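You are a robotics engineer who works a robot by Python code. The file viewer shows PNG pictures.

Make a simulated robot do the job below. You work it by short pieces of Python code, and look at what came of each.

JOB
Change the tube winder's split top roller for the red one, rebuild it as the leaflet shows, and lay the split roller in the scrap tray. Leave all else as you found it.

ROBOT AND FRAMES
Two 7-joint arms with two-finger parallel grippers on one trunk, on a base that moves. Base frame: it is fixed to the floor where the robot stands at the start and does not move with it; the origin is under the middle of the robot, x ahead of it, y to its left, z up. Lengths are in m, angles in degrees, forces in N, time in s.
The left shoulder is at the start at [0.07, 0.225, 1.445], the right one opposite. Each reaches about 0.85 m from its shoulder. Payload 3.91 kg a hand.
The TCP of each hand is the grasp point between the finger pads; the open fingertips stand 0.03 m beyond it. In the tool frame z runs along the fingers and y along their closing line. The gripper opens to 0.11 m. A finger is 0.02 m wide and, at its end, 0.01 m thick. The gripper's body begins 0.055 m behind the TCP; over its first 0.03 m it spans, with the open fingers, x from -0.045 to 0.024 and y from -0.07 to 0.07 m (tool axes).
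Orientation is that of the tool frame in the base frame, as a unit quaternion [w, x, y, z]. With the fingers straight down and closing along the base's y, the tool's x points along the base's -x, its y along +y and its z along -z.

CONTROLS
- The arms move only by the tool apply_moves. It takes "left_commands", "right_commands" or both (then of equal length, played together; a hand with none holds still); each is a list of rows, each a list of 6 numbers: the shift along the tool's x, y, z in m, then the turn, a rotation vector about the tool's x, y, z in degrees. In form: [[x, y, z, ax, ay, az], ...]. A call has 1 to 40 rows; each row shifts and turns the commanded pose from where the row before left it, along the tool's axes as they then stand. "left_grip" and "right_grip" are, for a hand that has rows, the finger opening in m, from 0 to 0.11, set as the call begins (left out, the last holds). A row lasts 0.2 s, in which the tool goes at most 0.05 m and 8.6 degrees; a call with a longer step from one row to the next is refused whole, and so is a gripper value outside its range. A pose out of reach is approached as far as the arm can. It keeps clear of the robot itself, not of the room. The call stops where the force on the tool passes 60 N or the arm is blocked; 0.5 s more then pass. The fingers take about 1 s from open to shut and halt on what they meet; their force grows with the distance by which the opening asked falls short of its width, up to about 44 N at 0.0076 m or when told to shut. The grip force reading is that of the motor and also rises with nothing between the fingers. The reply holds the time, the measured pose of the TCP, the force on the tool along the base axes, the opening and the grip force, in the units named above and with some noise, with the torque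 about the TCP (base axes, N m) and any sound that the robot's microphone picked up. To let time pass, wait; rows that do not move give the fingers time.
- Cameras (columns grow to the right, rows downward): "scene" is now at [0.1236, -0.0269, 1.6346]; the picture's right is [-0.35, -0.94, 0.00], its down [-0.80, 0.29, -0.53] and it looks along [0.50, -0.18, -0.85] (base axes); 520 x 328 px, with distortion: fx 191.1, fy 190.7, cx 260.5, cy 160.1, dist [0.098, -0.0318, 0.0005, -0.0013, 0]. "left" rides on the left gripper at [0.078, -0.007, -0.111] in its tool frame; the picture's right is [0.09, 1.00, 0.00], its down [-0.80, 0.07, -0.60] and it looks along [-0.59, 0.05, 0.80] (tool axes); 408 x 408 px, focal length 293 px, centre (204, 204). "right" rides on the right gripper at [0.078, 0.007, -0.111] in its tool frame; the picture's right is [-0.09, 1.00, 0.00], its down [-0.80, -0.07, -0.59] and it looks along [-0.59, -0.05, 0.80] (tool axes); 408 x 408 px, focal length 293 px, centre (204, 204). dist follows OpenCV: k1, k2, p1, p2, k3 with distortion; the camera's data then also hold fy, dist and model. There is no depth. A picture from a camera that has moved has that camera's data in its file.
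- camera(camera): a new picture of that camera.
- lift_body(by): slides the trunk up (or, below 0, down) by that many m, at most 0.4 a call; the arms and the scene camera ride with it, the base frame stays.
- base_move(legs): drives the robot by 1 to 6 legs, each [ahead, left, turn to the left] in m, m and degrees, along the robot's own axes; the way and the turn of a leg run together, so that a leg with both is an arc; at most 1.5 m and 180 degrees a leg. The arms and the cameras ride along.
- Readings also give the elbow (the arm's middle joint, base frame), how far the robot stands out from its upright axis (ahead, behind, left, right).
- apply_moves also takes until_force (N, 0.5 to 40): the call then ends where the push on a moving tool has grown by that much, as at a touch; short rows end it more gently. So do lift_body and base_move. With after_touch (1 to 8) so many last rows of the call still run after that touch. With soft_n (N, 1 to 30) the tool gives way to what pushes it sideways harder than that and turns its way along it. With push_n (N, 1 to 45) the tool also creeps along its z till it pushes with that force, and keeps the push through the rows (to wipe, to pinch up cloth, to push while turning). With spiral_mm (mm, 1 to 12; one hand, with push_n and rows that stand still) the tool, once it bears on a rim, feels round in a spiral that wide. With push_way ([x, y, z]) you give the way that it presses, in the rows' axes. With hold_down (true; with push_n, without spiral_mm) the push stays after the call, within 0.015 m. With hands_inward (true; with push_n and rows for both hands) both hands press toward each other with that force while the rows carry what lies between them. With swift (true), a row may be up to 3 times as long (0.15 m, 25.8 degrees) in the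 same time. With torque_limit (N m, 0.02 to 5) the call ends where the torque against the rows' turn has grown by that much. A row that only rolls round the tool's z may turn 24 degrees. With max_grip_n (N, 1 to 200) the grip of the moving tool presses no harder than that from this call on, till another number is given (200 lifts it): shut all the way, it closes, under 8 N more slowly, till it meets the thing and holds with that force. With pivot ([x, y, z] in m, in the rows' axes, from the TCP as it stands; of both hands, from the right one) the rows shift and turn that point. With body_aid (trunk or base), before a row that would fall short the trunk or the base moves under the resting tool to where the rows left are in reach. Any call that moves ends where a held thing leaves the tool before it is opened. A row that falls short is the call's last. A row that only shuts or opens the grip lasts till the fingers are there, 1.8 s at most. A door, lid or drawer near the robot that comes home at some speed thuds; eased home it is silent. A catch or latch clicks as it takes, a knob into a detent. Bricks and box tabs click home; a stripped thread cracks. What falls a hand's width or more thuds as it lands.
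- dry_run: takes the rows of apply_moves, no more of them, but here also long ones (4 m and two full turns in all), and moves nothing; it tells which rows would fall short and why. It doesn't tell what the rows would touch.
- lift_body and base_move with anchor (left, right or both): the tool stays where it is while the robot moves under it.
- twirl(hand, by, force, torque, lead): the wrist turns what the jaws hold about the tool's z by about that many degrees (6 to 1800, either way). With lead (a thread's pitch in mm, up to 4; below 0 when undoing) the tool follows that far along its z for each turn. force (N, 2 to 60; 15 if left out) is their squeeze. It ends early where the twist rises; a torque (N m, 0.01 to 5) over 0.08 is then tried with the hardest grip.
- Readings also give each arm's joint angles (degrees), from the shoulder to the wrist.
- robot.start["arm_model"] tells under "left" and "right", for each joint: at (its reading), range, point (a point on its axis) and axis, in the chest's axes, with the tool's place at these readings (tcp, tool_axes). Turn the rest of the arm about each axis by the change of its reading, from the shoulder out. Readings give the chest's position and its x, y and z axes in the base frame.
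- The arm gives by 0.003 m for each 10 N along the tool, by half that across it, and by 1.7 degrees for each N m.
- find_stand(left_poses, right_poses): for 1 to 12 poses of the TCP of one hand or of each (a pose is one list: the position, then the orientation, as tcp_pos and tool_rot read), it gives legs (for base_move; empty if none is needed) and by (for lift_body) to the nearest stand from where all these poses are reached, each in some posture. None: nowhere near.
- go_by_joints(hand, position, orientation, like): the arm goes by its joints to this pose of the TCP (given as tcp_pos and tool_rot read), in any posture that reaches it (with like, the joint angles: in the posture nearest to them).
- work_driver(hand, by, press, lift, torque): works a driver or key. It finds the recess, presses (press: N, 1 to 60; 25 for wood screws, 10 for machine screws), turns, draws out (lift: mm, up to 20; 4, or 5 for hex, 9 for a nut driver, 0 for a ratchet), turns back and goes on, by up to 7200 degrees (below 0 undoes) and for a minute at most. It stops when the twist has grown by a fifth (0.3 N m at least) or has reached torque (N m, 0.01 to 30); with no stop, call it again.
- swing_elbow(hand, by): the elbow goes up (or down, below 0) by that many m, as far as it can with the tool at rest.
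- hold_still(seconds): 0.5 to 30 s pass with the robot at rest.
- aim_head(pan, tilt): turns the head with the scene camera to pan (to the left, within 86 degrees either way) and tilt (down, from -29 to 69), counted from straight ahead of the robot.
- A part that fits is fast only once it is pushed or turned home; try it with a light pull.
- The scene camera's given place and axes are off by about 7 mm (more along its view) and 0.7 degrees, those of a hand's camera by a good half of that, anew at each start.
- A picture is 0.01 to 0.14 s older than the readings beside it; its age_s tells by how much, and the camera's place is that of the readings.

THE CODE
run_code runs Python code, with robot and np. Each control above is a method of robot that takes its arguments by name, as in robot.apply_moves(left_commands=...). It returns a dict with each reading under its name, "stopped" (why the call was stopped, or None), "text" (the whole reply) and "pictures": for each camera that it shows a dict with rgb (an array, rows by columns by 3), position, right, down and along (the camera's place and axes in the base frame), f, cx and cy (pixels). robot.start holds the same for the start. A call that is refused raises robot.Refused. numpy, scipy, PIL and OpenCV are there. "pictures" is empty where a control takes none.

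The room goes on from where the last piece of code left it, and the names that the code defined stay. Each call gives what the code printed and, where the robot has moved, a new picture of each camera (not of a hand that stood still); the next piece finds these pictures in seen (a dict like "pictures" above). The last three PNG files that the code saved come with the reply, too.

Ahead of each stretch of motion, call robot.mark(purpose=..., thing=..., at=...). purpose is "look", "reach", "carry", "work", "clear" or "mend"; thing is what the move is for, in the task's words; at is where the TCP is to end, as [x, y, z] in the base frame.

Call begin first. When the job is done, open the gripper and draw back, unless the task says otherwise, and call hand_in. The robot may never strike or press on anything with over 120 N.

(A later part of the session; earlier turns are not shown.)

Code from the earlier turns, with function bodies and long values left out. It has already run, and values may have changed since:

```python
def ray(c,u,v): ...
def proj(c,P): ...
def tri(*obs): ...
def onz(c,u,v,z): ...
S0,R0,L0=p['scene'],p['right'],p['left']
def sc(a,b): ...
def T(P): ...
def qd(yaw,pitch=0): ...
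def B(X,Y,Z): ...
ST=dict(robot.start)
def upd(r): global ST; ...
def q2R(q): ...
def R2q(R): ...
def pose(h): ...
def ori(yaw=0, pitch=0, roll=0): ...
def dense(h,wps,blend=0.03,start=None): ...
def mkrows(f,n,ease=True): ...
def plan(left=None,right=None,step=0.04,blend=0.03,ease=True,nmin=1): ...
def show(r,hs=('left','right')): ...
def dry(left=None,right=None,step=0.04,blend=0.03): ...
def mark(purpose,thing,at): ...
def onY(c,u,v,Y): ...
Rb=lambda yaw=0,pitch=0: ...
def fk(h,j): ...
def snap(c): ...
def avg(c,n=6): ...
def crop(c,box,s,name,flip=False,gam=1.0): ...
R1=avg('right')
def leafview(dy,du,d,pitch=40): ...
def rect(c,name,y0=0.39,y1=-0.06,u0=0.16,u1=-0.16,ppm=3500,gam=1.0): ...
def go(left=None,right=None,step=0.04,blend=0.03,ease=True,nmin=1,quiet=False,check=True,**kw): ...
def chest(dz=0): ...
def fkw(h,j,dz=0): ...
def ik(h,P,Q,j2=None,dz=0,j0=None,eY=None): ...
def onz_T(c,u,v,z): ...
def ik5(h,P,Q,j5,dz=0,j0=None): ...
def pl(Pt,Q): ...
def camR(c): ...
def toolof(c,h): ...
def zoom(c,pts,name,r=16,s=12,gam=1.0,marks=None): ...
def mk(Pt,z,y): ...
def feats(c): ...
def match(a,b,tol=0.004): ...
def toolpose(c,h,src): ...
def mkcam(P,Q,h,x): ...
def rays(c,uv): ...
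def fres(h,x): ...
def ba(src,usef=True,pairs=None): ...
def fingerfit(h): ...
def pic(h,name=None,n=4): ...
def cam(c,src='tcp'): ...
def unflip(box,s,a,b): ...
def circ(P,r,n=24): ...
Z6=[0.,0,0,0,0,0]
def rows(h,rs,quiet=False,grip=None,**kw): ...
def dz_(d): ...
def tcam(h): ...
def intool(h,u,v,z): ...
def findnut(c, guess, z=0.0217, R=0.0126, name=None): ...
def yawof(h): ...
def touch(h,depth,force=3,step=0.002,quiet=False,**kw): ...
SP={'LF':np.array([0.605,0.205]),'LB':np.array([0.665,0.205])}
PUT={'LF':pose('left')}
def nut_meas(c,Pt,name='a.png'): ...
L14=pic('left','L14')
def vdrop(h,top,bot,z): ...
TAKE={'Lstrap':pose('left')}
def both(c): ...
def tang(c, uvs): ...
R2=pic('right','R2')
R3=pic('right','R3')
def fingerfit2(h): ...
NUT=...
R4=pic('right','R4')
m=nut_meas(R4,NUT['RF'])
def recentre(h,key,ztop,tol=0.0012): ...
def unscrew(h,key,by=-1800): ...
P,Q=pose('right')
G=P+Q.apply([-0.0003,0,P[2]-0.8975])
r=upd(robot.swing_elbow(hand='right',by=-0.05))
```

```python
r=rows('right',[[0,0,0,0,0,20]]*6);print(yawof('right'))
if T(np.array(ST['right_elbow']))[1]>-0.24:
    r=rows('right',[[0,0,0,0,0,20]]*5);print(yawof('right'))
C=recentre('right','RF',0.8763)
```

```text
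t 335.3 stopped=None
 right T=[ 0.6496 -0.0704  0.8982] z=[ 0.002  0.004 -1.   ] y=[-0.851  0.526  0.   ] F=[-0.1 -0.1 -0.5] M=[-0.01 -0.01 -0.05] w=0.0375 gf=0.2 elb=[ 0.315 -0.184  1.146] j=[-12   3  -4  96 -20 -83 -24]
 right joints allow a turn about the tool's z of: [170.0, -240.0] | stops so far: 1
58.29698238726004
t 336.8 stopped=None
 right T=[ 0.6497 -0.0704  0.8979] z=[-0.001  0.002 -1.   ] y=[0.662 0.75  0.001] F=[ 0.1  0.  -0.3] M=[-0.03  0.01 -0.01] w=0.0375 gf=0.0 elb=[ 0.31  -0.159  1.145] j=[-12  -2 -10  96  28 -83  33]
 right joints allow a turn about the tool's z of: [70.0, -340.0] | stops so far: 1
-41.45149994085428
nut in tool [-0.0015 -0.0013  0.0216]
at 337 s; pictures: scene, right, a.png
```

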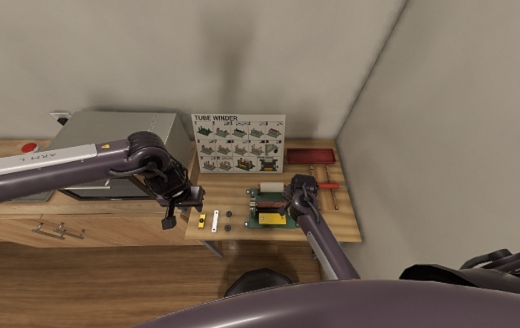

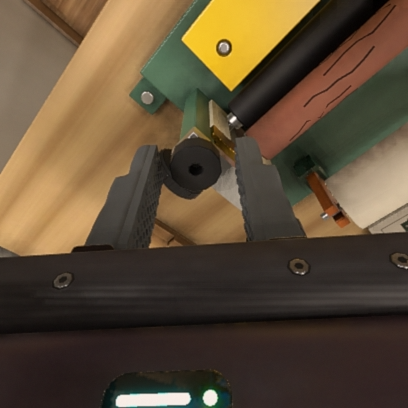

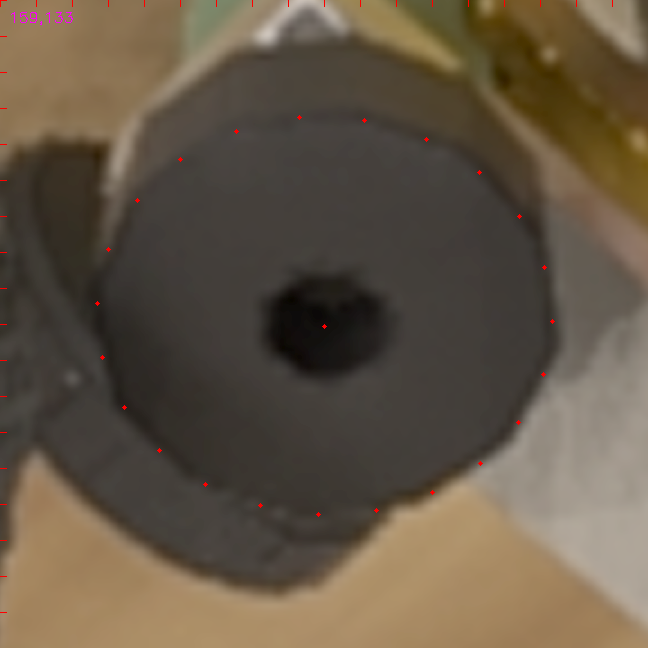

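```python
def elbY(h='right'): return T(np.array(ST[h+'_elbow']))[1]
def roll(h,deg,**kw):
    n=int(np.ceil(abs(deg)/22));return rows(h,[[0,0,0,0,0,deg/n]]*n,quiet=True,**kw)
def brief(h):
    return 'T=%s yaw %.0f F=%s Mz=%.2f w=%.4f elbY=%.3f j5=%.0f'%(T(pose(h)[0]),yawof(h),T(np.array(ST[h+'_force'])).round(1),ST[h+'_moment'][2],ST[h+'_grip_width'],elbY(h),ST[h+'_joint angles'][4])
def odd(r): return ('leant' in r['text']) or ('out of reach' in r['text'])
def undo(h,done,nmax,stroke=150,testfrom=1100):
    for k in range(nmax):
        rows(h,[Z6],quiet=True,grip=0.0,max_grip_n=25)
        r=roll(h,-stroke,torque_limit=0.9);done+=stroke
        print(done,brief(h),r['stopped'])
        if r['stopped'] or odd(r) or elbY()<-0.25: print(r['text']);return done,'trouble'
        if done>=testfrom:
            z0=pose(h)[0][2]
            r=rows(h,[dz_(-0.0015)]*4,quiet=True,until_force=6)
            print('   pull',round(pose(h)[0][2]-z0,4),bool(r['stopped']))
            if not r['stopped']: return done,'free'
        rows(h,[Z6],quiet=True,grip=0.036)
        rows(h,[dz_(-0.001*stroke/360 if done<testfrom else 0)]+[[0,0,0,0,0,stroke/7]]*7,quiet=True)
    return done,'on'
P,Q=pose('right')
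mark('work','right front thumb nut',P+[0,0,0.008])
go(right=[(P+B(-0.0004,-0.0009,0.0005),ori(-45))],nmin=1,quiet=True)
done,state=undo('right',226,4);print(done,state,brief('right'))
C=recentre('right','RF',0.8757+done/360*0.001)
```

```text
376 T=[ 0.651  -0.0725  0.8994] yaw 105 F=[ 1.2 -1.5  1. ] Mz=-0.03 w=0.0233 elbY=-0.195 j5=-44 None
526 T=[ 0.6503 -0.0728  0.9003] yaw 106 F=[ 2.7 -0.8  1.3] Mz=0.00 w=0.0247 elbY=-0.194 j5=-44 None
676 T=[ 0.6515 -0.0729  0.9   ] yaw 105 F=[ 1.3 -1.2  1.6] Mz=-0.02 w=0.0248 elbY=-0.194 j5=-45 None
826 T=[ 0.6492 -0.0732  0.9009] yaw 105 F=[ 1.7 -1.   2.2] Mz=-0.04 w=0.0232 elbY=-0.195 j5=-45 None
826 on T=[ 0.6494 -0.0719  0.9009] yaw -45 F=[ 0.8 -0.5 -0.3] Mz=-0.01 w=0.0363 elbY=-0.160 j5=28
nut in tool [-0.0021  0.0001  0.0229]
at 361 s; pictures: scene, right, a.png
```

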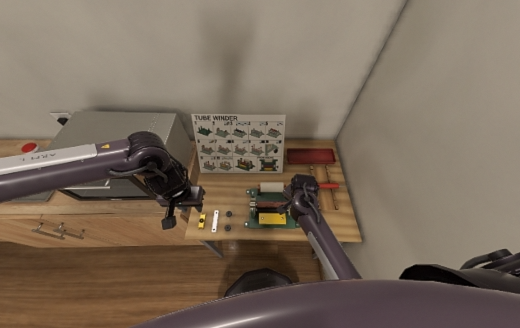

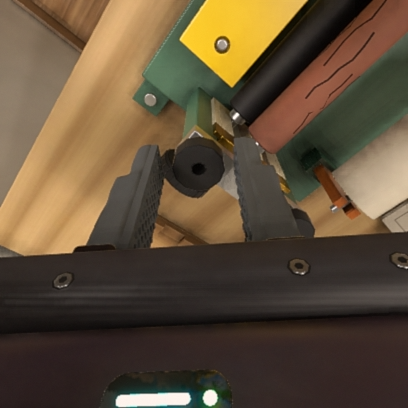

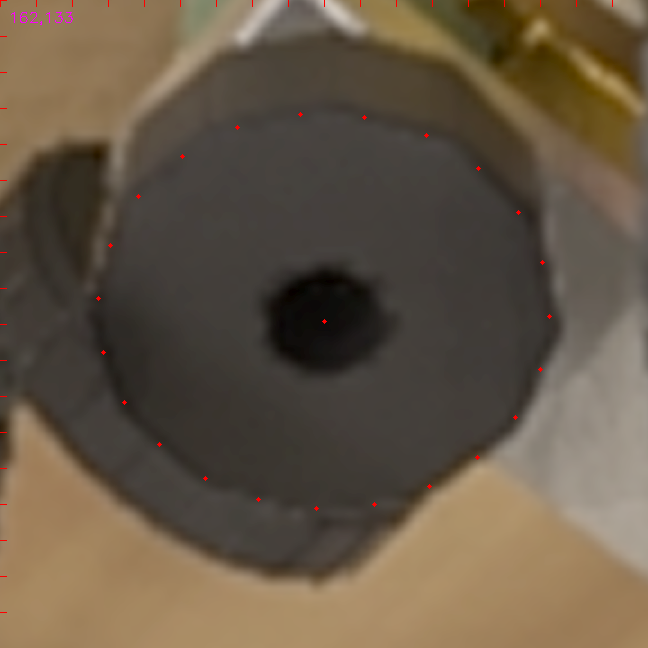

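```python
done,state=undo('right',done,7,testfrom=1250);print(done,state,brief('right'))
c=pic('right');print(findnut(c,(198,169),0.021,name='a.png'))
```

```text
976 T=[ 0.6491 -0.0726  0.9001] yaw 105 F=[0.5 0.7 1.3] Mz=-0.01 w=0.0248 elbY=-0.194 j5=-46 None
1126 T=[ 0.6495 -0.0717  0.9005] yaw 105 F=[0.4 0.9 1.3] Mz=-0.02 w=0.0248 elbY=-0.193 j5=-46 None
1276 T=[ 0.6498 -0.0718  0.9032] yaw 105 F=[ 1.3 -0.4  3. ] Mz=-0.04 w=0.0233 elbY=-0.195 j5=-46 None
   pull 0.0 True
1426 T=[ 0.65   -0.0735  0.9029] yaw 105 F=[0.6 1.5 2.1] Mz=0.00 w=0.0246 elbY=-0.193 j5=-46 None
   pull 0.0058 False
1426 free T=[ 0.6495 -0.0711  0.9087] yaw 105 F=[ 0.5  0.3 -0.9] Mz=0.01 w=0.0246 elbY=-0.192 j5=-47
(array([-0.0002, -0.0002,  0.021 ]), np.float64(0.0035833811977871006))
at 384 s; pictures: scene, right, a.png
```

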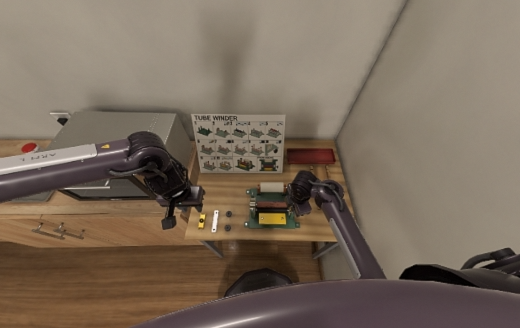

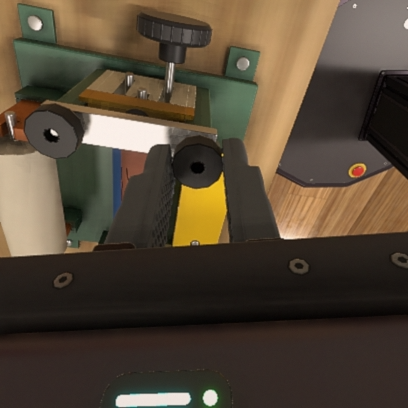

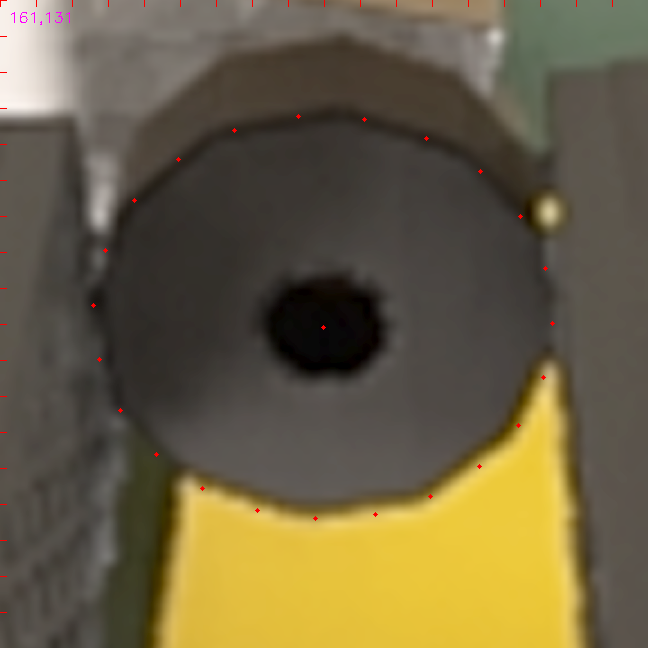

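```python
R0['h']='right';R1['h']='right'
c0,c1,c2=cam(R0),cam(R1),cam(R2)
print('rack front',onz_T(c0,180,185,0.77),onz_T(c0,249,189,0.77), onz_T(cam(R3),10,118,0.775),onz_T(cam(R3),104,105,0.775))
for z in (0.785,0.795):
    print(z,'red',[onz_T(c2,*uv,z) for uv in [(87,76.5),(119,78),(256,88),(287,91)]])
print('tray rim',[onz_T(c2,*uv,0.785) for uv in [(116,183),(305,197),(118,240),(296,240)]])
print('red tip tri',T(tri((c2,287,91),(cam(R3),172,203))[0]),T(tri((c2,119,78),(cam(R3),29,213))[0]))
crop(R2,(60,0,360,260),5,'a.png',flip=True,gam=0.8)
```

```text
rack front [ 0.6851 -0.2899  0.77  ] [ 0.683  -0.2003  0.77  ] [ 0.6891 -0.2858  0.775 ] [ 0.6846 -0.1914  0.775 ]
0.785 red [array([ 0.8018, -0.3391,  0.785 ]), array([ 0.8003, -0.3082,  0.785 ]), array([ 0.7972, -0.1727,  0.785 ]), array([ 0.7971, -0.141 ,  0.785 ])]
0.795 red [array([ 0.7991, -0.3357,  0.795 ]), array([ 0.7977, -0.3058,  0.795 ]), array([ 0.7947, -0.1747,  0.795 ]), array([ 0.7947, -0.1441,  0.795 ])]
tray rim [array([ 0.9234, -0.3211,  0.785 ]), array([ 0.923 , -0.0838,  0.785 ]), array([ 1.0198, -0.3262,  0.785 ]), array([ 0.9974, -0.0741,  0.785 ])]
red tip tri [ 0.7962 -0.1421  0.787 ] [ 0.7984 -0.3094  0.7856]
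at 384 s; pictures: a.png
```

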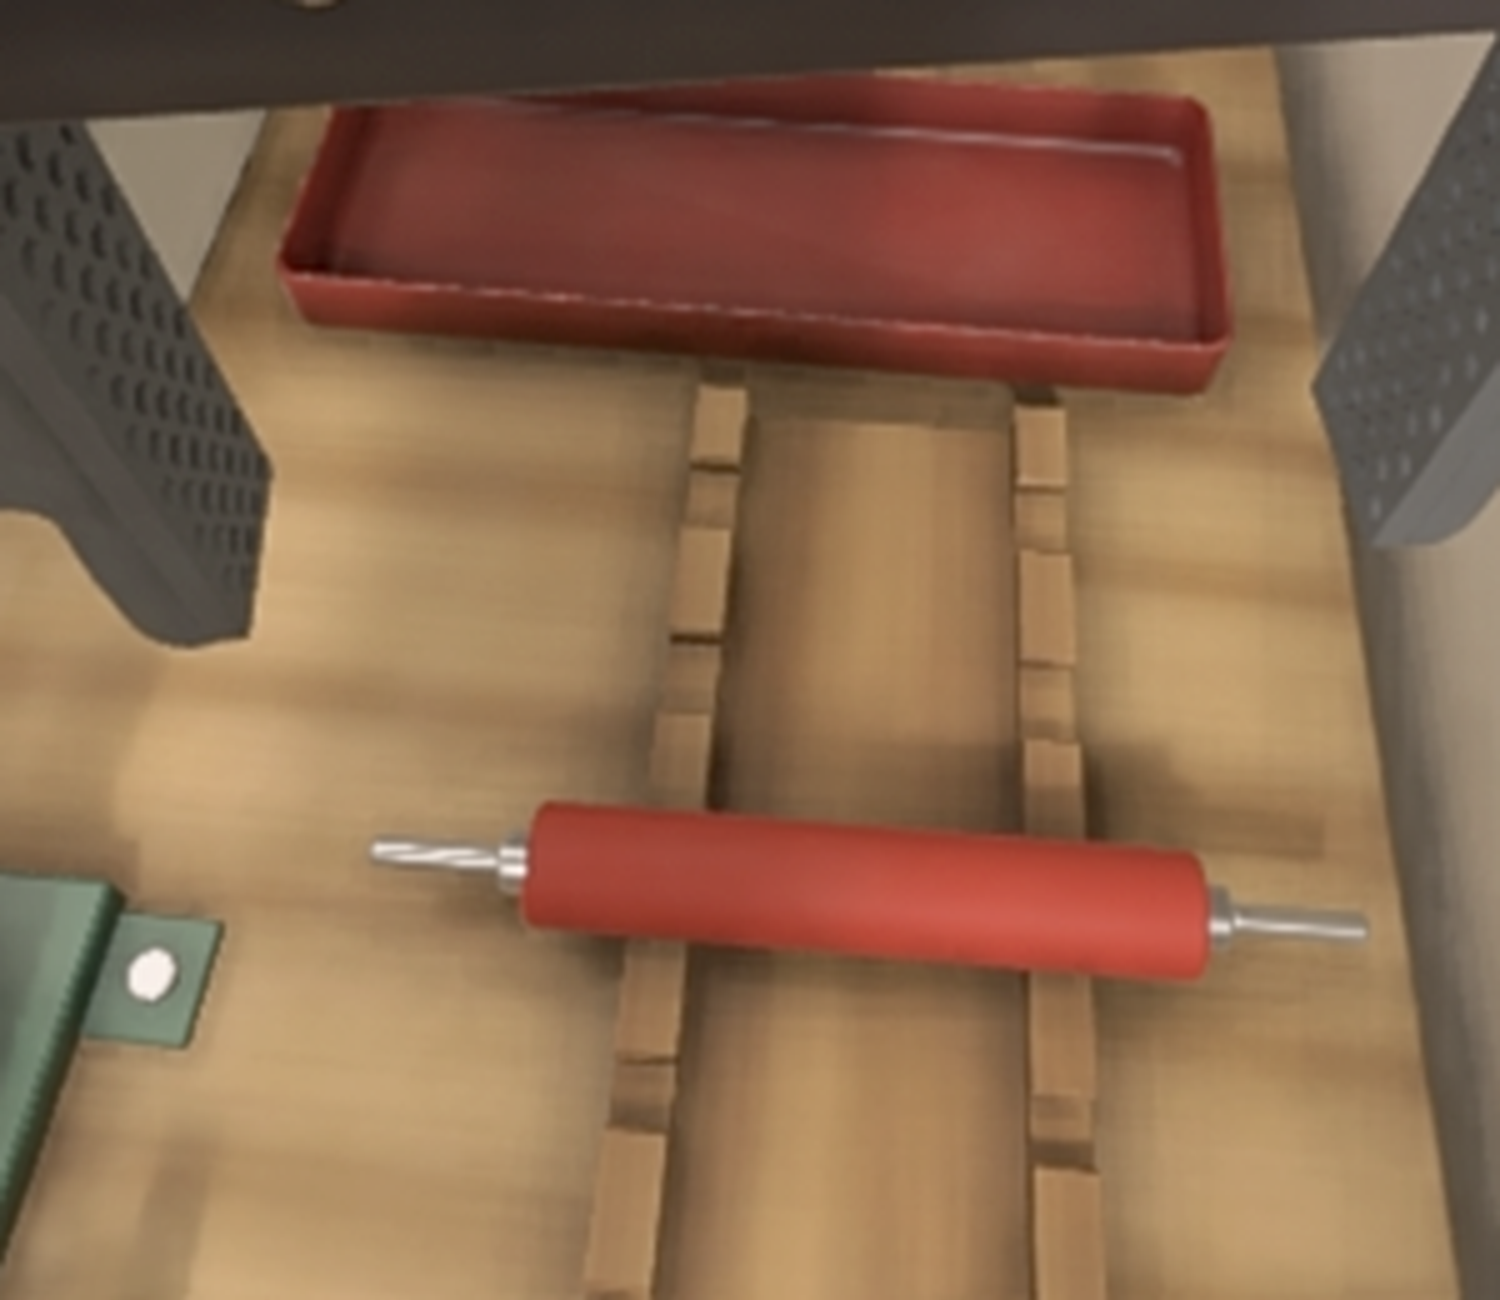

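```python
SP.update(RF=np.array([0.585,-0.177]),RB=np.array([0.625,-0.177]),Rstrap=np.array([0.617,-0.224]),Rpad=np.array([0.62,-0.27]))
P,Q=pose('right')
mark('carry','right front thumb nut',B(*SP['RF'],0.793))
r=go(right=[(P+[0,0,0.016],ori(100)),(B(0.60,-0.155,0.915),ori(45)),(B(*SP['RF'],0.86),ori(20)),(B(*SP['RF'],0.801),ori(15))],step=0.042)
assert elbY()>-0.26 and not odd(r)
r=touch('right',0.016,step=0.0015)
assert r['stopped']
PUT['RF']=pose('right')
```

```text
t 388.0 stopped=None
 right T=[ 0.5857 -0.1789  0.7986] z=[ 0.01   0.002 -1.   ] y=[-0.256  0.967 -0.   ] F=[-0.1 -0.8  0.5] M=[-0.02  0.01  0.  ] w=0.0246 gf=25.4 elb=[ 0.263 -0.184  1.158] j=[-22   0  11  87  -9 -64  -6]
 right joints allow a turn about the tool's z of: [40.0, -300.0] | stops so far: 1
t 389.5 stopped=stopped in row 5 (right hand): the force on the tool changed by as much as was asked; the commanded pose now lies on the row's line, as far along as the tool got
 right T=[ 0.5855 -0.1782  0.7939] z=[ 0.01   0.002 -1.   ] y=[-0.258  0.966 -0.   ] F=[-0.1 -0.5  2. ] M=[-0.04 -0.01 -0.02] w=0.0246 gf=25.7 elb=[ 0.267 -0.182  1.158] j=[-21   0  10  86  -9 -64  -6]
 right joints allow a turn about the tool's z of: [40.0, -300.0] | stops so far: 1 | stopped in row 5 (right hand): the force on the tool changed by as much as was asked; the commanded pose now lies on the row's line, as far along as the tool got
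at 389 s; pictures: scene, right
```

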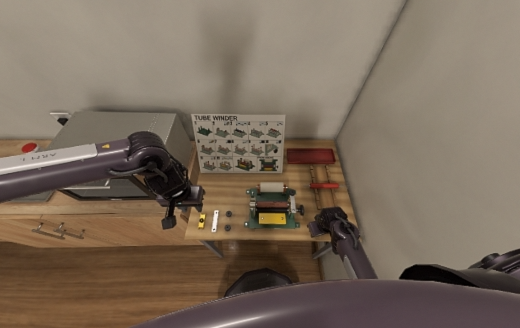

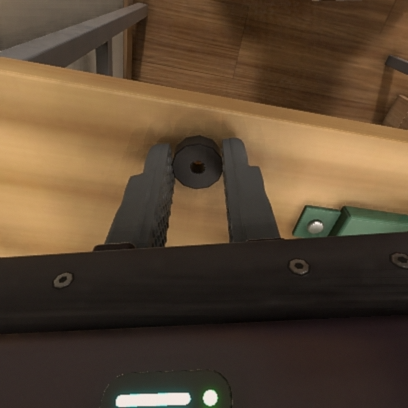

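```python
mark('clear','right front thumb nut',pose('right')[0]+[0,0,0.05])
rows('right',[Z6],grip=0.038,quiet=True)
Rn=pic('right','RFput');print(findnut(Rn,(198,169),0.022))
P,Q=pose('right')
G=B(*(NUT['RB']+[0,0,0.044]))
mark('reach','right back thumb nut',G-[0,0,0.022])
r=go(right=[(P+[0,0,0.04],Q),(B(0.63,-0.155,0.925),ori(-10)),(G+[0,0,0.014],ori(-42)),(G,ori(-45))])
R5=pic('right','R5');m=nut_meas(R5,NUT['RB']+[0,0,0.001]);print(m)
```

```text
(array([-0.0015, -0.0001,  0.022 ]), np.float64(0.003592253162834))
t 393.1 stopped=None
 right T=[ 0.7242 -0.0701  0.9187] z=[-0.006 -0.005 -1.   ] y=[ 0.711  0.703 -0.007] F=[ 0.2  0.  -0.2] M=[-0.    0.02 -0.04] w=0.0375 gf=0.0 elb=[ 0.378 -0.152  1.142] j=[  1  -1  -8  87  23 -88  40]
 right joints allow a turn about the tool's z of: [100.0, -340.0] | stops so far: 1
(array([ 0.7233, -0.0739,  0.8767]), array([-0.0021, -0.0031,  0.042 ]), np.float64(0.003077808020788433))
at 393 s; pictures: scene, right, a.png
```

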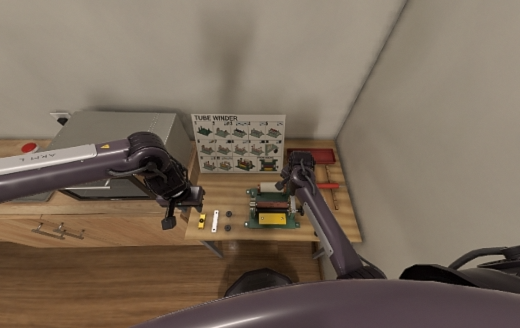

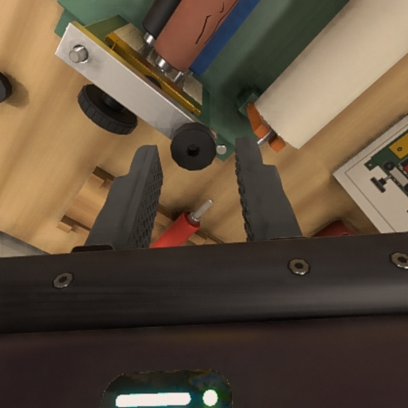

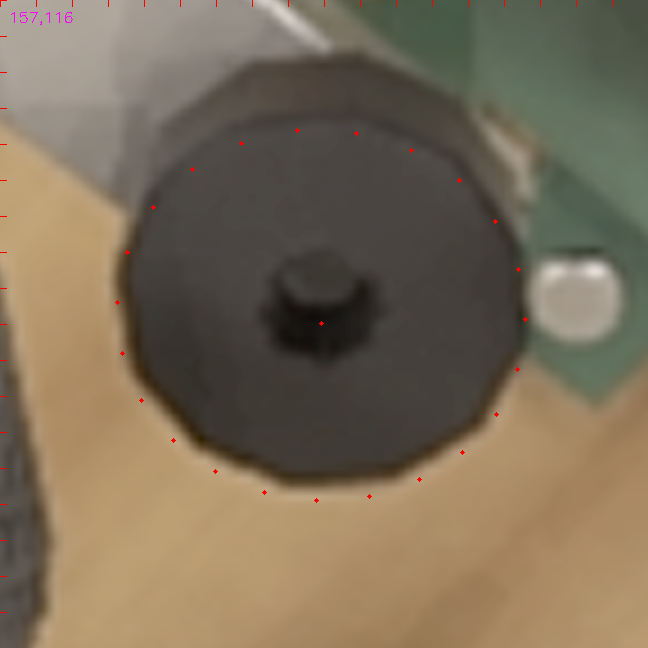

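```python
P,Q=pose('right');C=intool('right',192.9,150.3,0.042);print(C)
G=P+Q.apply([C[0]+0.0003,C[1],0]);G[2]=0.898
go(right=[(G,ori(-45))],step=0.012,right_grip=0.036)
c=pic('right');zoom(c,[proj(tcam('right'),np.array([0,0,0.0215]))[0]],'a.png',r=36,s=9,gam=0.7,marks=proj(tcam('right'),np.array([[0,0,0.0215]]+[[0.0128*np.cos(a),0.0128*np.sin(a),0.0215] for a in np.arange(0,6.28,0.26)])))
```

```text
[-0.0011 -0.0028  0.042 ]
t 394.2 stopped=None
 right T=[ 0.7219 -0.072   0.8988] z=[ 0.001  0.004 -1.   ] y=[0.704 0.71  0.004] F=[ 0.5 -0.4  0.4] M=[-0.01 -0.02  0.  ] w=0.0354 gf=0.1 elb=[ 0.373 -0.143  1.145] j=[  1  -3  -5  84  22 -84  38]
 right joints allow a turn about the tool's z of: [70.0, -360.0] | stops so far: 1
at 394 s; pictures: scene, right, a.png
```

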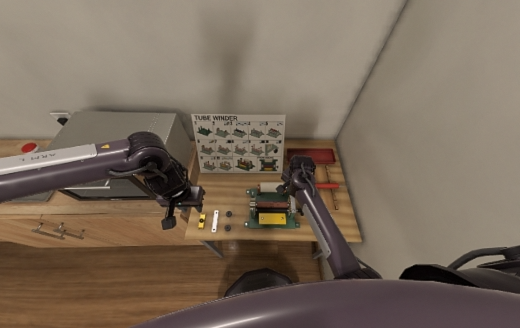

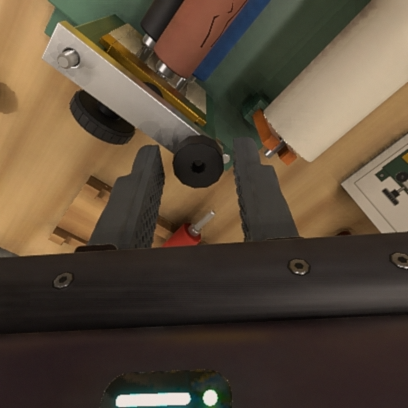

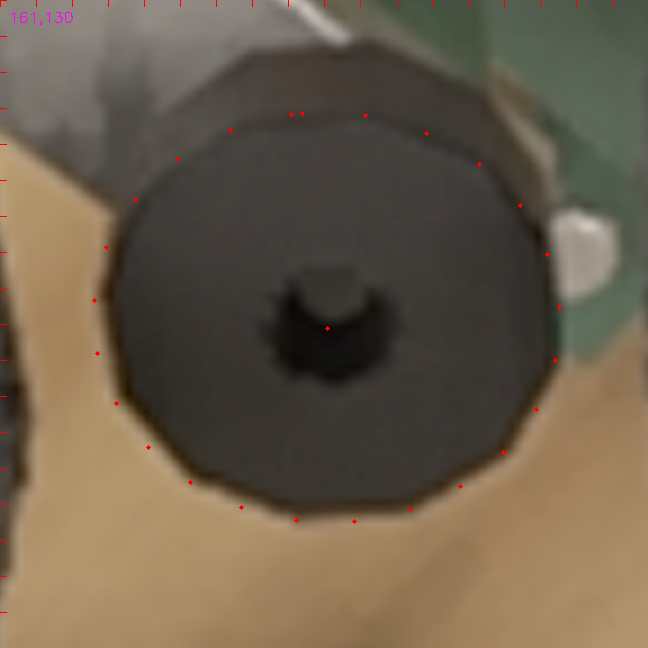

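```python
mark('work','right back thumb nut',pose('right')[0]+[0,0,0.008])
rows('right',[Z6],quiet=True,grip=0.0,max_grip_n=200);print(brief('right'))
for k in range(4):
    r=rows('right',[[0,0,0,0,0,-3]],quiet=True);print(brief('right'))
r=roll('right',-138,torque_limit=0.9);print(brief('right'),r['stopped'])
assert not r['stopped'] and elbY()>-0.25 and not odd(r)
rows('right',[Z6],quiet=True,grip=0.036)
rows('right',[dz_(-0.0004)]+[[0,0,0,0,0,150/7]]*7,quiet=True)
done,state=undo('right',150,10,testfrom=1300);print(done,state,brief('right'))
c=pic('right');print(findnut(c,(198,169),0.021,name='a.png'))
```

```text
T=[ 0.7222 -0.0717  0.8986] yaw -45 F=[ 0.3 -1.1  1.6] Mz=0.04 w=0.0244 elbY=-0.145 j5=22
T=[ 0.7222 -0.0717  0.8986] yaw -42 F=[-1.2  1.  -0.7] Mz=-0.10 w=0.0244 elbY=-0.141 j5=21
T=[ 0.7221 -0.0717  0.8986] yaw -39 F=[-0.4  1.4  0.5] Mz=-0.05 w=0.0244 elbY=-0.142 j5=19
T=[ 0.7222 -0.0717  0.8986] yaw -36 F=[0.6 1.6 1.6] Mz=-0.07 w=0.0244 elbY=-0.146 j5=18
T=[ 0.7222 -0.0717  0.8986] yaw -33 F=[1.1 1.8 1.7] Mz=-0.08 w=0.0244 elbY=-0.148 j5=16
T=[ 0.7223 -0.0719  0.899 ] yaw 105 F=[1.2 1.8 2.2] Mz=0.00 w=0.0244 elbY=-0.186 j5=-51 None
300 T=[ 0.7205 -0.0727  0.8999] yaw 105 F=[-0.4  1.8  2.6] Mz=-0.02 w=0.0239 elbY=-0.189 j5=-51 None
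450 T=[ 0.722  -0.0723  0.9002] yaw 105 F=[3.7 1.7 0.1] Mz=0.00 w=0.0232 elbY=-0.189 j5=-51 None
600 T=[ 0.7222 -0.0731  0.8992] yaw 105 F=[0.6 1.8 2.1] Mz=-0.03 w=0.0249 elbY=-0.187 j5=-51 None
750 T=[ 0.7223 -0.0716  0.9002] yaw 105 F=[0.5 3.4 0.7] Mz=0.04 w=0.0244 elbY=-0.189 j5=-50 None
900 T=[ 0.7208 -0.0721  0.9009] yaw 105 F=[0.9 3.2 1.8] Mz=-0.04 w=0.0231 elbY=-0.185 j5=-50 None
1050 T=[ 0.7234 -0.0734  0.9024] yaw 105 F=[ 1.4 -2.2  1.8] Mz=-0.04 w=0.0246 elbY=-0.185 j5=-50 None
1200 T=[ 0.7223 -0.0743  0.9007] yaw 105 F=[0.4 0.8 1.1] Mz=-0.02 w=0.0248 elbY=-0.186 j5=-50 None
1350 T=[ 0.7213 -0.0733  0.9019] yaw 105 F=[1.4 1.  3. ] Mz=-0.01 w=0.0234 elbY=-0.185 j5=-50 None
   pull 0.0 True
1500 T=[ 0.7222 -0.0727  0.9027] yaw 105 F=[-1.3  3.9 -0.9] Mz=0.01 w=0.0249 elbY=-0.183 j5=-50 None
   pull 0.005 False
1500 free T=[ 0.7208 -0.0717  0.9077] yaw 105 F=[-0.3  0.3 -0.6] Mz=0.00 w=0.0249 elbY=-0.178 j5=-51
(array([-0.    , -0.0002,  0.021 ]), np.float64(0.0035125049734461198))
at 461 s; pictures: scene, right, a.png
```

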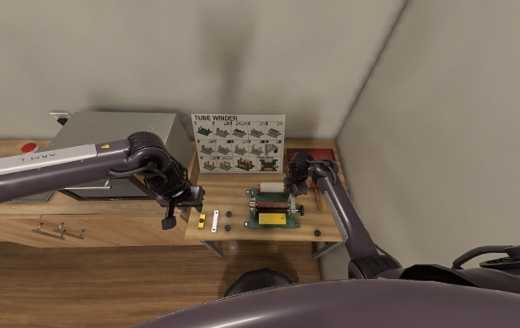

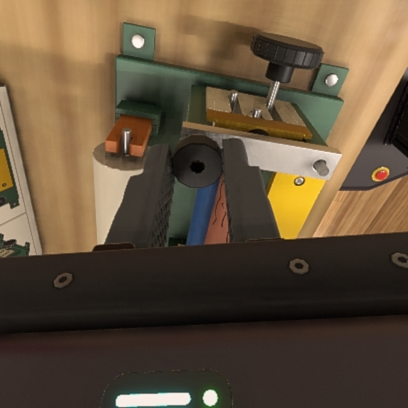

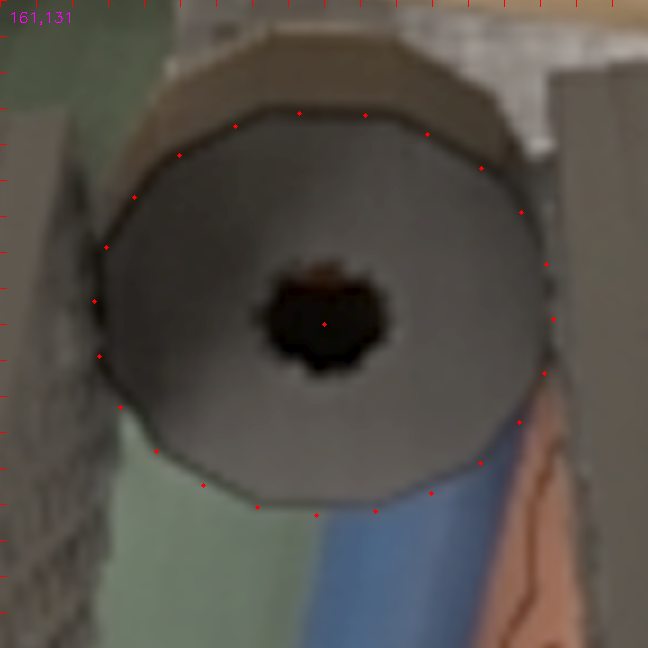

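```python
P,Q=pose('right')
mark('carry','right back thumb nut',B(*SP['RB'],0.793))
r=go(right=[(P+[0,0,0.018],ori(100)),(B(0.635,-0.165,0.92),ori(40)),(B(*SP['RB'],0.87),ori(18)),(B(*SP['RB'],0.803),ori(15))],step=0.042)
assert elbY()>-0.26 and not odd(r)
r=touch('right',0.018,step=0.0015)
assert r['stopped']
PUT['RB']=pose('right')
mark('clear','right back thumb nut',pose('right')[0]+[0,0,0.05])
rows('right',[Z6],grip=0.038,quiet=True)
Rn=pic('right','RBput');print(findnut(Rn,(198,169),0.022))
P,Q=pose('right')
G=B(0.6858,-0.072,0.918)
mark('reach','right strap',G-[0,0,0.03])
r=go(right=[(P+[0,0,0.06],Q),(B(0.645,-0.15,0.925),ori(6)),(G+[0,0,0.012],ori(0)),(G,ori(0))],right_grip=0.036)
R6=pic('right','R6');crop(R6,(110,40,300,230),7,'a.png',flip=True,gam=1.0)
```

```text
t 465.0 stopped=None
 right T=[ 0.6258 -0.1768  0.8024] z=[ 0.    -0.002 -1.   ] y=[-0.26   0.966 -0.002] F=[0.2 0.7 0.2] M=[ 0.03 -0.04 -0.01] w=0.0249 gf=25.9 elb=[ 0.301 -0.192  1.15 ] j=[-15   3  10  82 -13 -67  -1]
 right joints allow a turn about the tool's z of: [60.0, -300.0] | stops so far: 1
t 467.0 stopped=stopped in row 8 (right hand): the force on the tool changed by as much as was asked; the commanded pose now lies on the row's line, as far along as the tool got
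 right T=[ 0.6282 -0.1769  0.7942] z=[ 0.    -0.002 -1.   ] y=[-0.26   0.966 -0.002] F=[ 1.  -0.4  2.7] M=[ 0.01  0.01 -0.02] w=0.0249 gf=26.2 elb=[ 0.303 -0.195  1.151] j=[-14   3   9  80 -13 -66  -1]
 right joints allow a turn about the tool's z of: [60.0, -300.0] | stops so far: 1 | stopped in row 8 (right hand): the force on the tool changed by as much as was asked; the commanded pose now lies on the row's line, as far along as the tool got
(array([-0.0003, -0.0002,  0.022 ]), np.float64(0.003310980591934926))
t 469.9 stopped=None
 right T=[ 0.6836 -0.0736  0.9193] z=[-0.     0.002 -1.   ] y=[0.003 1.    0.002] F=[0.4 0.7 0.4] M=[0.02 0.02 0.02] w=0.0359 gf=0.0 elb=[ 0.333 -0.172  1.142] j=[ -8   1  -4  95  -3 -87  18]
 right joints allow a turn about the tool's z of: [170.0, -300.0] | stops so far: 1
at 470 s; pictures: scene, right, a.png
```

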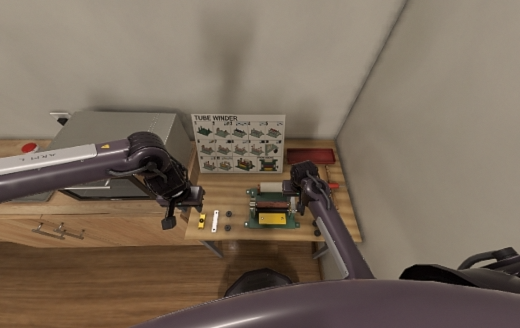

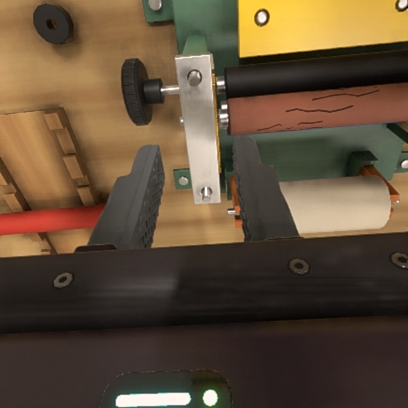

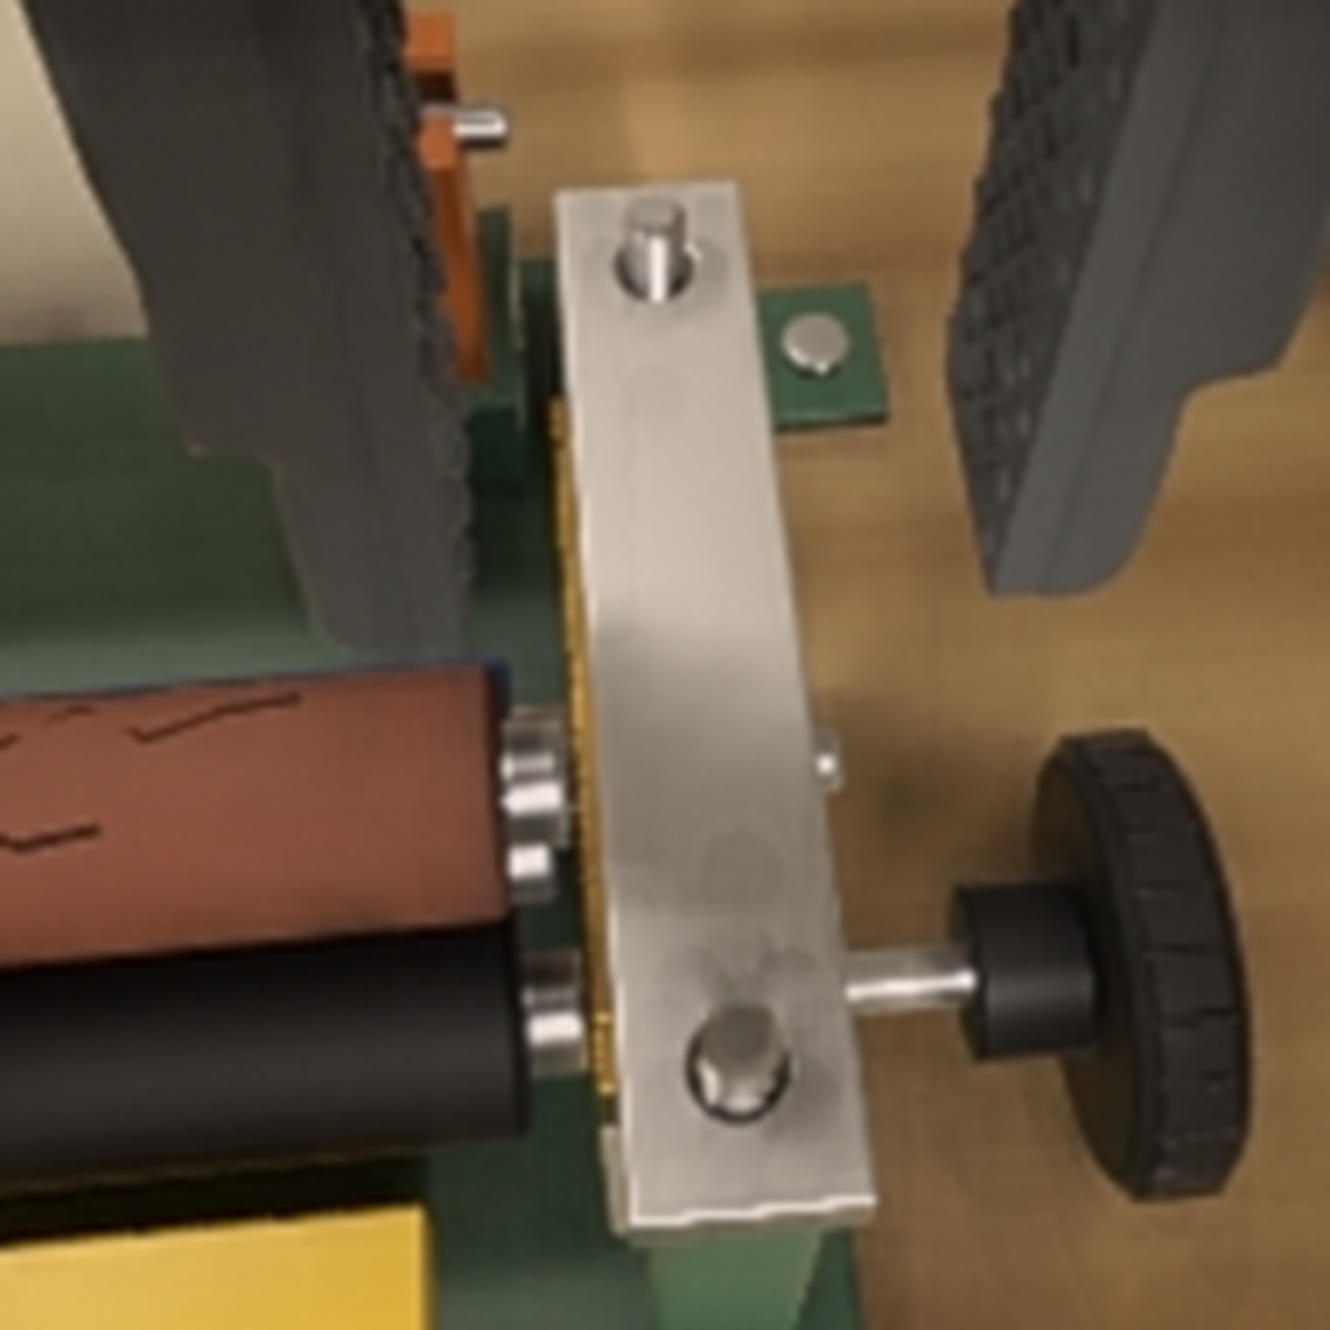

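```python
def pair(c,uv1,uv2,L):
    # two points at equal world height, L apart -> positions (table frame)
    cc=cam(c);o,d1=ray(cc,*uv1);_,d2=ray(cc,*uv2);a=d1/-d1[2];b_=d2/-d2[2];t=L/np.linalg.norm(a-b_)
    return T(o+t*a),T(o+t*b_)
b=(110,40,300,230)
A,Bk=pair(R6,unflip(b,7,738,1068),unflip(b,7,654,262),0.072);print(A,Bk)
A2,B2=pair(R6,unflip(b,7,753,1210),unflip(b,7,646,186),0.090);print(A2,B2)
b2=(110,60,300,250);print('left was',pair(L14,unflip(b2,7,640,1172),unflip(b2,7,706,428),0.072),pair(L14,unflip(b2,7,637,1298),unflip(b2,7,713,350),0.09))
M=(A+Bk+A2+B2)/4;yw=np.degrees(np.arctan2(B2[1]-A2[1],B2[0]-A2[0]));print(M,yw)
```

```text
[ 0.6494 -0.0719  0.8654] [ 0.7214 -0.072   0.8654]
[ 0.6397 -0.0719  0.8662] [ 0.7297 -0.072   0.8662]
left was (array([0.6504, 0.0962, 0.8622]), array([0.7224, 0.0959, 0.8622])) (array([0.6407, 0.0956, 0.8643]), array([0.7307, 0.0958, 0.8643]))
[ 0.685  -0.072   0.8658] -0.038088835488160694
at 470 s; pictures: none, as the robot has not moved
```

```python
G=B(0.6852,-0.072,0.8895)
go(right=[(G,ori(0))],step=0.014,right_grip=0.033)
r=rows('right',[Z6,Z6],grip=0.0,max_grip_n=200)
R7=pic('right','R7');TAKE['Rstrap']=pose('right')
assert 0.015<ST['right_grip_width']<0.0185
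mark('carry','right strap',B(*SP['Rstrap'],0.793))
r=rows('right',[dz_(-0.003)]*2+[dz_(-0.004)]*4,until_force=10)
R8=pic('right','R8')
zoom([R7,R8],[(200,145),(200,145)],'a.png',r=98,s=4,gam=1.0)
```

```text
t 471.1 stopped=None
 right T=[ 0.6858 -0.0719  0.8899] z=[ 0.  0. -1.] y=[0.003 1.    0.   ] F=[0.  0.  0.5] M=[ 0.03 -0.03  0.  ] w=0.0326 gf=0.0 elb=[ 0.339 -0.169  1.144] j=[ -6   1  -5  90  -3 -83  18]
 right joints allow a turn about the tool's z of: [110.0, -330.0] | stops so far: 1
t 472.3 stopped=None
 right T=[ 0.6863 -0.0723  0.8902] z=[ 0.    -0.002 -1.   ] y=[ 0.003  1.    -0.002] F=[ 0.7 -1.6  0.1] M=[-0.01 -0.01 -0.04] w=0.0166 gf=43.8 elb=[ 0.344 -0.166  1.144] j=[ -6   1  -5  89  -3 -83  18]
 right joints allow a turn about the tool's z of: [110.0, -330.0] | stops so far: 1
t 474.7 stopped=None
 right T=[ 0.6856 -0.0723  0.9105] z=[ 0.  0. -1.] y=[0.003 1.    0.   ] F=[-0.  -0.3 -0.6] M=[ 0.   -0.01 -0.01] w=0.0166 gf=43.9 elb=[ 0.338 -0.171  1.147] j=[ -7   1  -4  94  -3 -86  18]
 right joints allow a turn about the tool's z of: [150.0, -300.0] | stops so far: 1
at 475 s; pictures: scene, right, a.png
```

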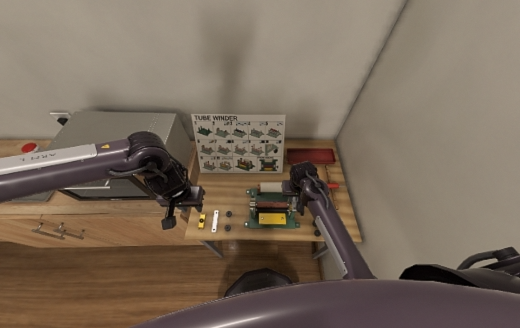

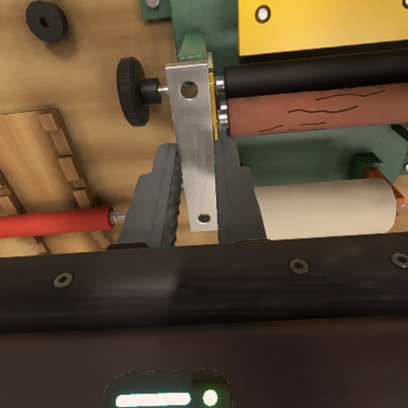

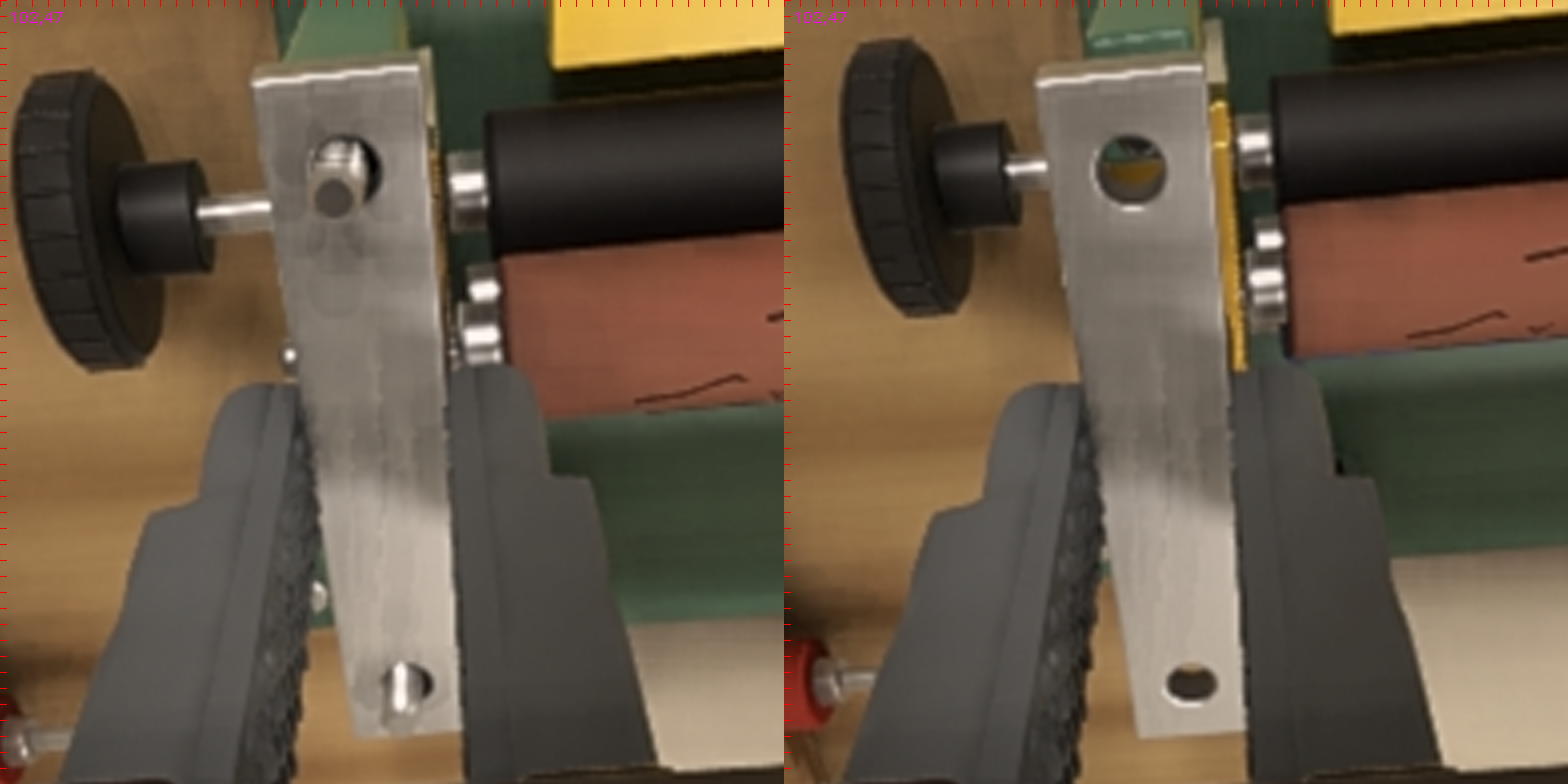

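```python
r=go(right=[(B(0.68,-0.088,0.92),ori(0)),(B(0.635,-0.2,0.90),ori(0)),(B(*SP['Rstrap'],0.85),ori(0)),(B(*SP['Rstrap'],0.802),ori(0))])
assert elbY()>-0.26 and not odd(r)
r=touch('right',0.018,step=0.0015)
assert r['stopped']
PUT['Rstrap']=pose('right');R9=pic('right','R9')
mark('clear','right strap',pose('right')[0]+[0,0,0.05])
rows('right',[Z6],grip=0.033,quiet=True)
R10=pic('right','R10')
P,Q=pose('right')
G=B(0.6852,-0.072,0.905)
mark('reach','right pressure pad with buffer',G-[0,0,0.032])
r=go(right=[(P+[0,0,0.06],Q),(B(0.655,-0.15,0.928),ori(0)),(G+[0,0,0.022],ori(0)),(G,ori(0))])
R11=pic('right','R11');crop(R11,(120,50,280,230),7,'a.png',flip=True,gam=1.0)
zoom([R9,R10],[(200,145),(200,145)],'b.png',r=98,s=4,gam=1.0)
```

```text
t 477.0 stopped=None
 right T=[ 0.6179 -0.2262  0.8   ] z=[ 0.006  0.001 -1.   ] y=[0.001 1.    0.001] F=[-0.  -0.5  0.1] M=[ 0.01 -0.01  0.03] w=0.0166 gf=44.2 elb=[ 0.294 -0.176  1.151] j=[-15  -1  20  82 -11 -66   1]
 right joints allow a turn about the tool's z of: [50.0, -310.0] | stops so far: 1
t 479.1 stopped=stopped in row 8 (right hand): the force on the tool changed by as much as was asked; the commanded pose now lies on the row's line, as far along as the tool got
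 right T=[ 0.6171 -0.2245  0.7922] z=[ 0.006  0.001 -1.   ] y=[0.001 1.    0.001] F=[-1.2 -0.9 -1.2] M=[-0.03  0.02  0.04] w=0.0166 gf=43.7 elb=[ 0.3   -0.176  1.151] j=[-14   0  20  80 -11 -65   1]
 right joints allow a turn about the tool's z of: [50.0, -310.0] | stops so far: 1 | stopped in row 8 (right hand): the force on the tool changed by as much as was asked; the commanded pose now lies on the row's line, as far along as the tool got
t 482.0 stopped=None
 right T=[ 0.6843 -0.0704  0.9068] z=[ 0.004 -0.002 -1.   ] y=[ 0.003  1.    -0.002] F=[ 0.3 -0.3  0.2] M=[0.01 0.01 0.01] w=0.0325 gf=0.0 elb=[ 0.338 -0.172  1.148] j=[ -7   1  -5  93  -2 -85  18]
 right joints allow a turn about the tool's z of: [140.0, -300.0] | stops so far: 1
at 482 s; pictures: scene, right, a.png, b.png
```

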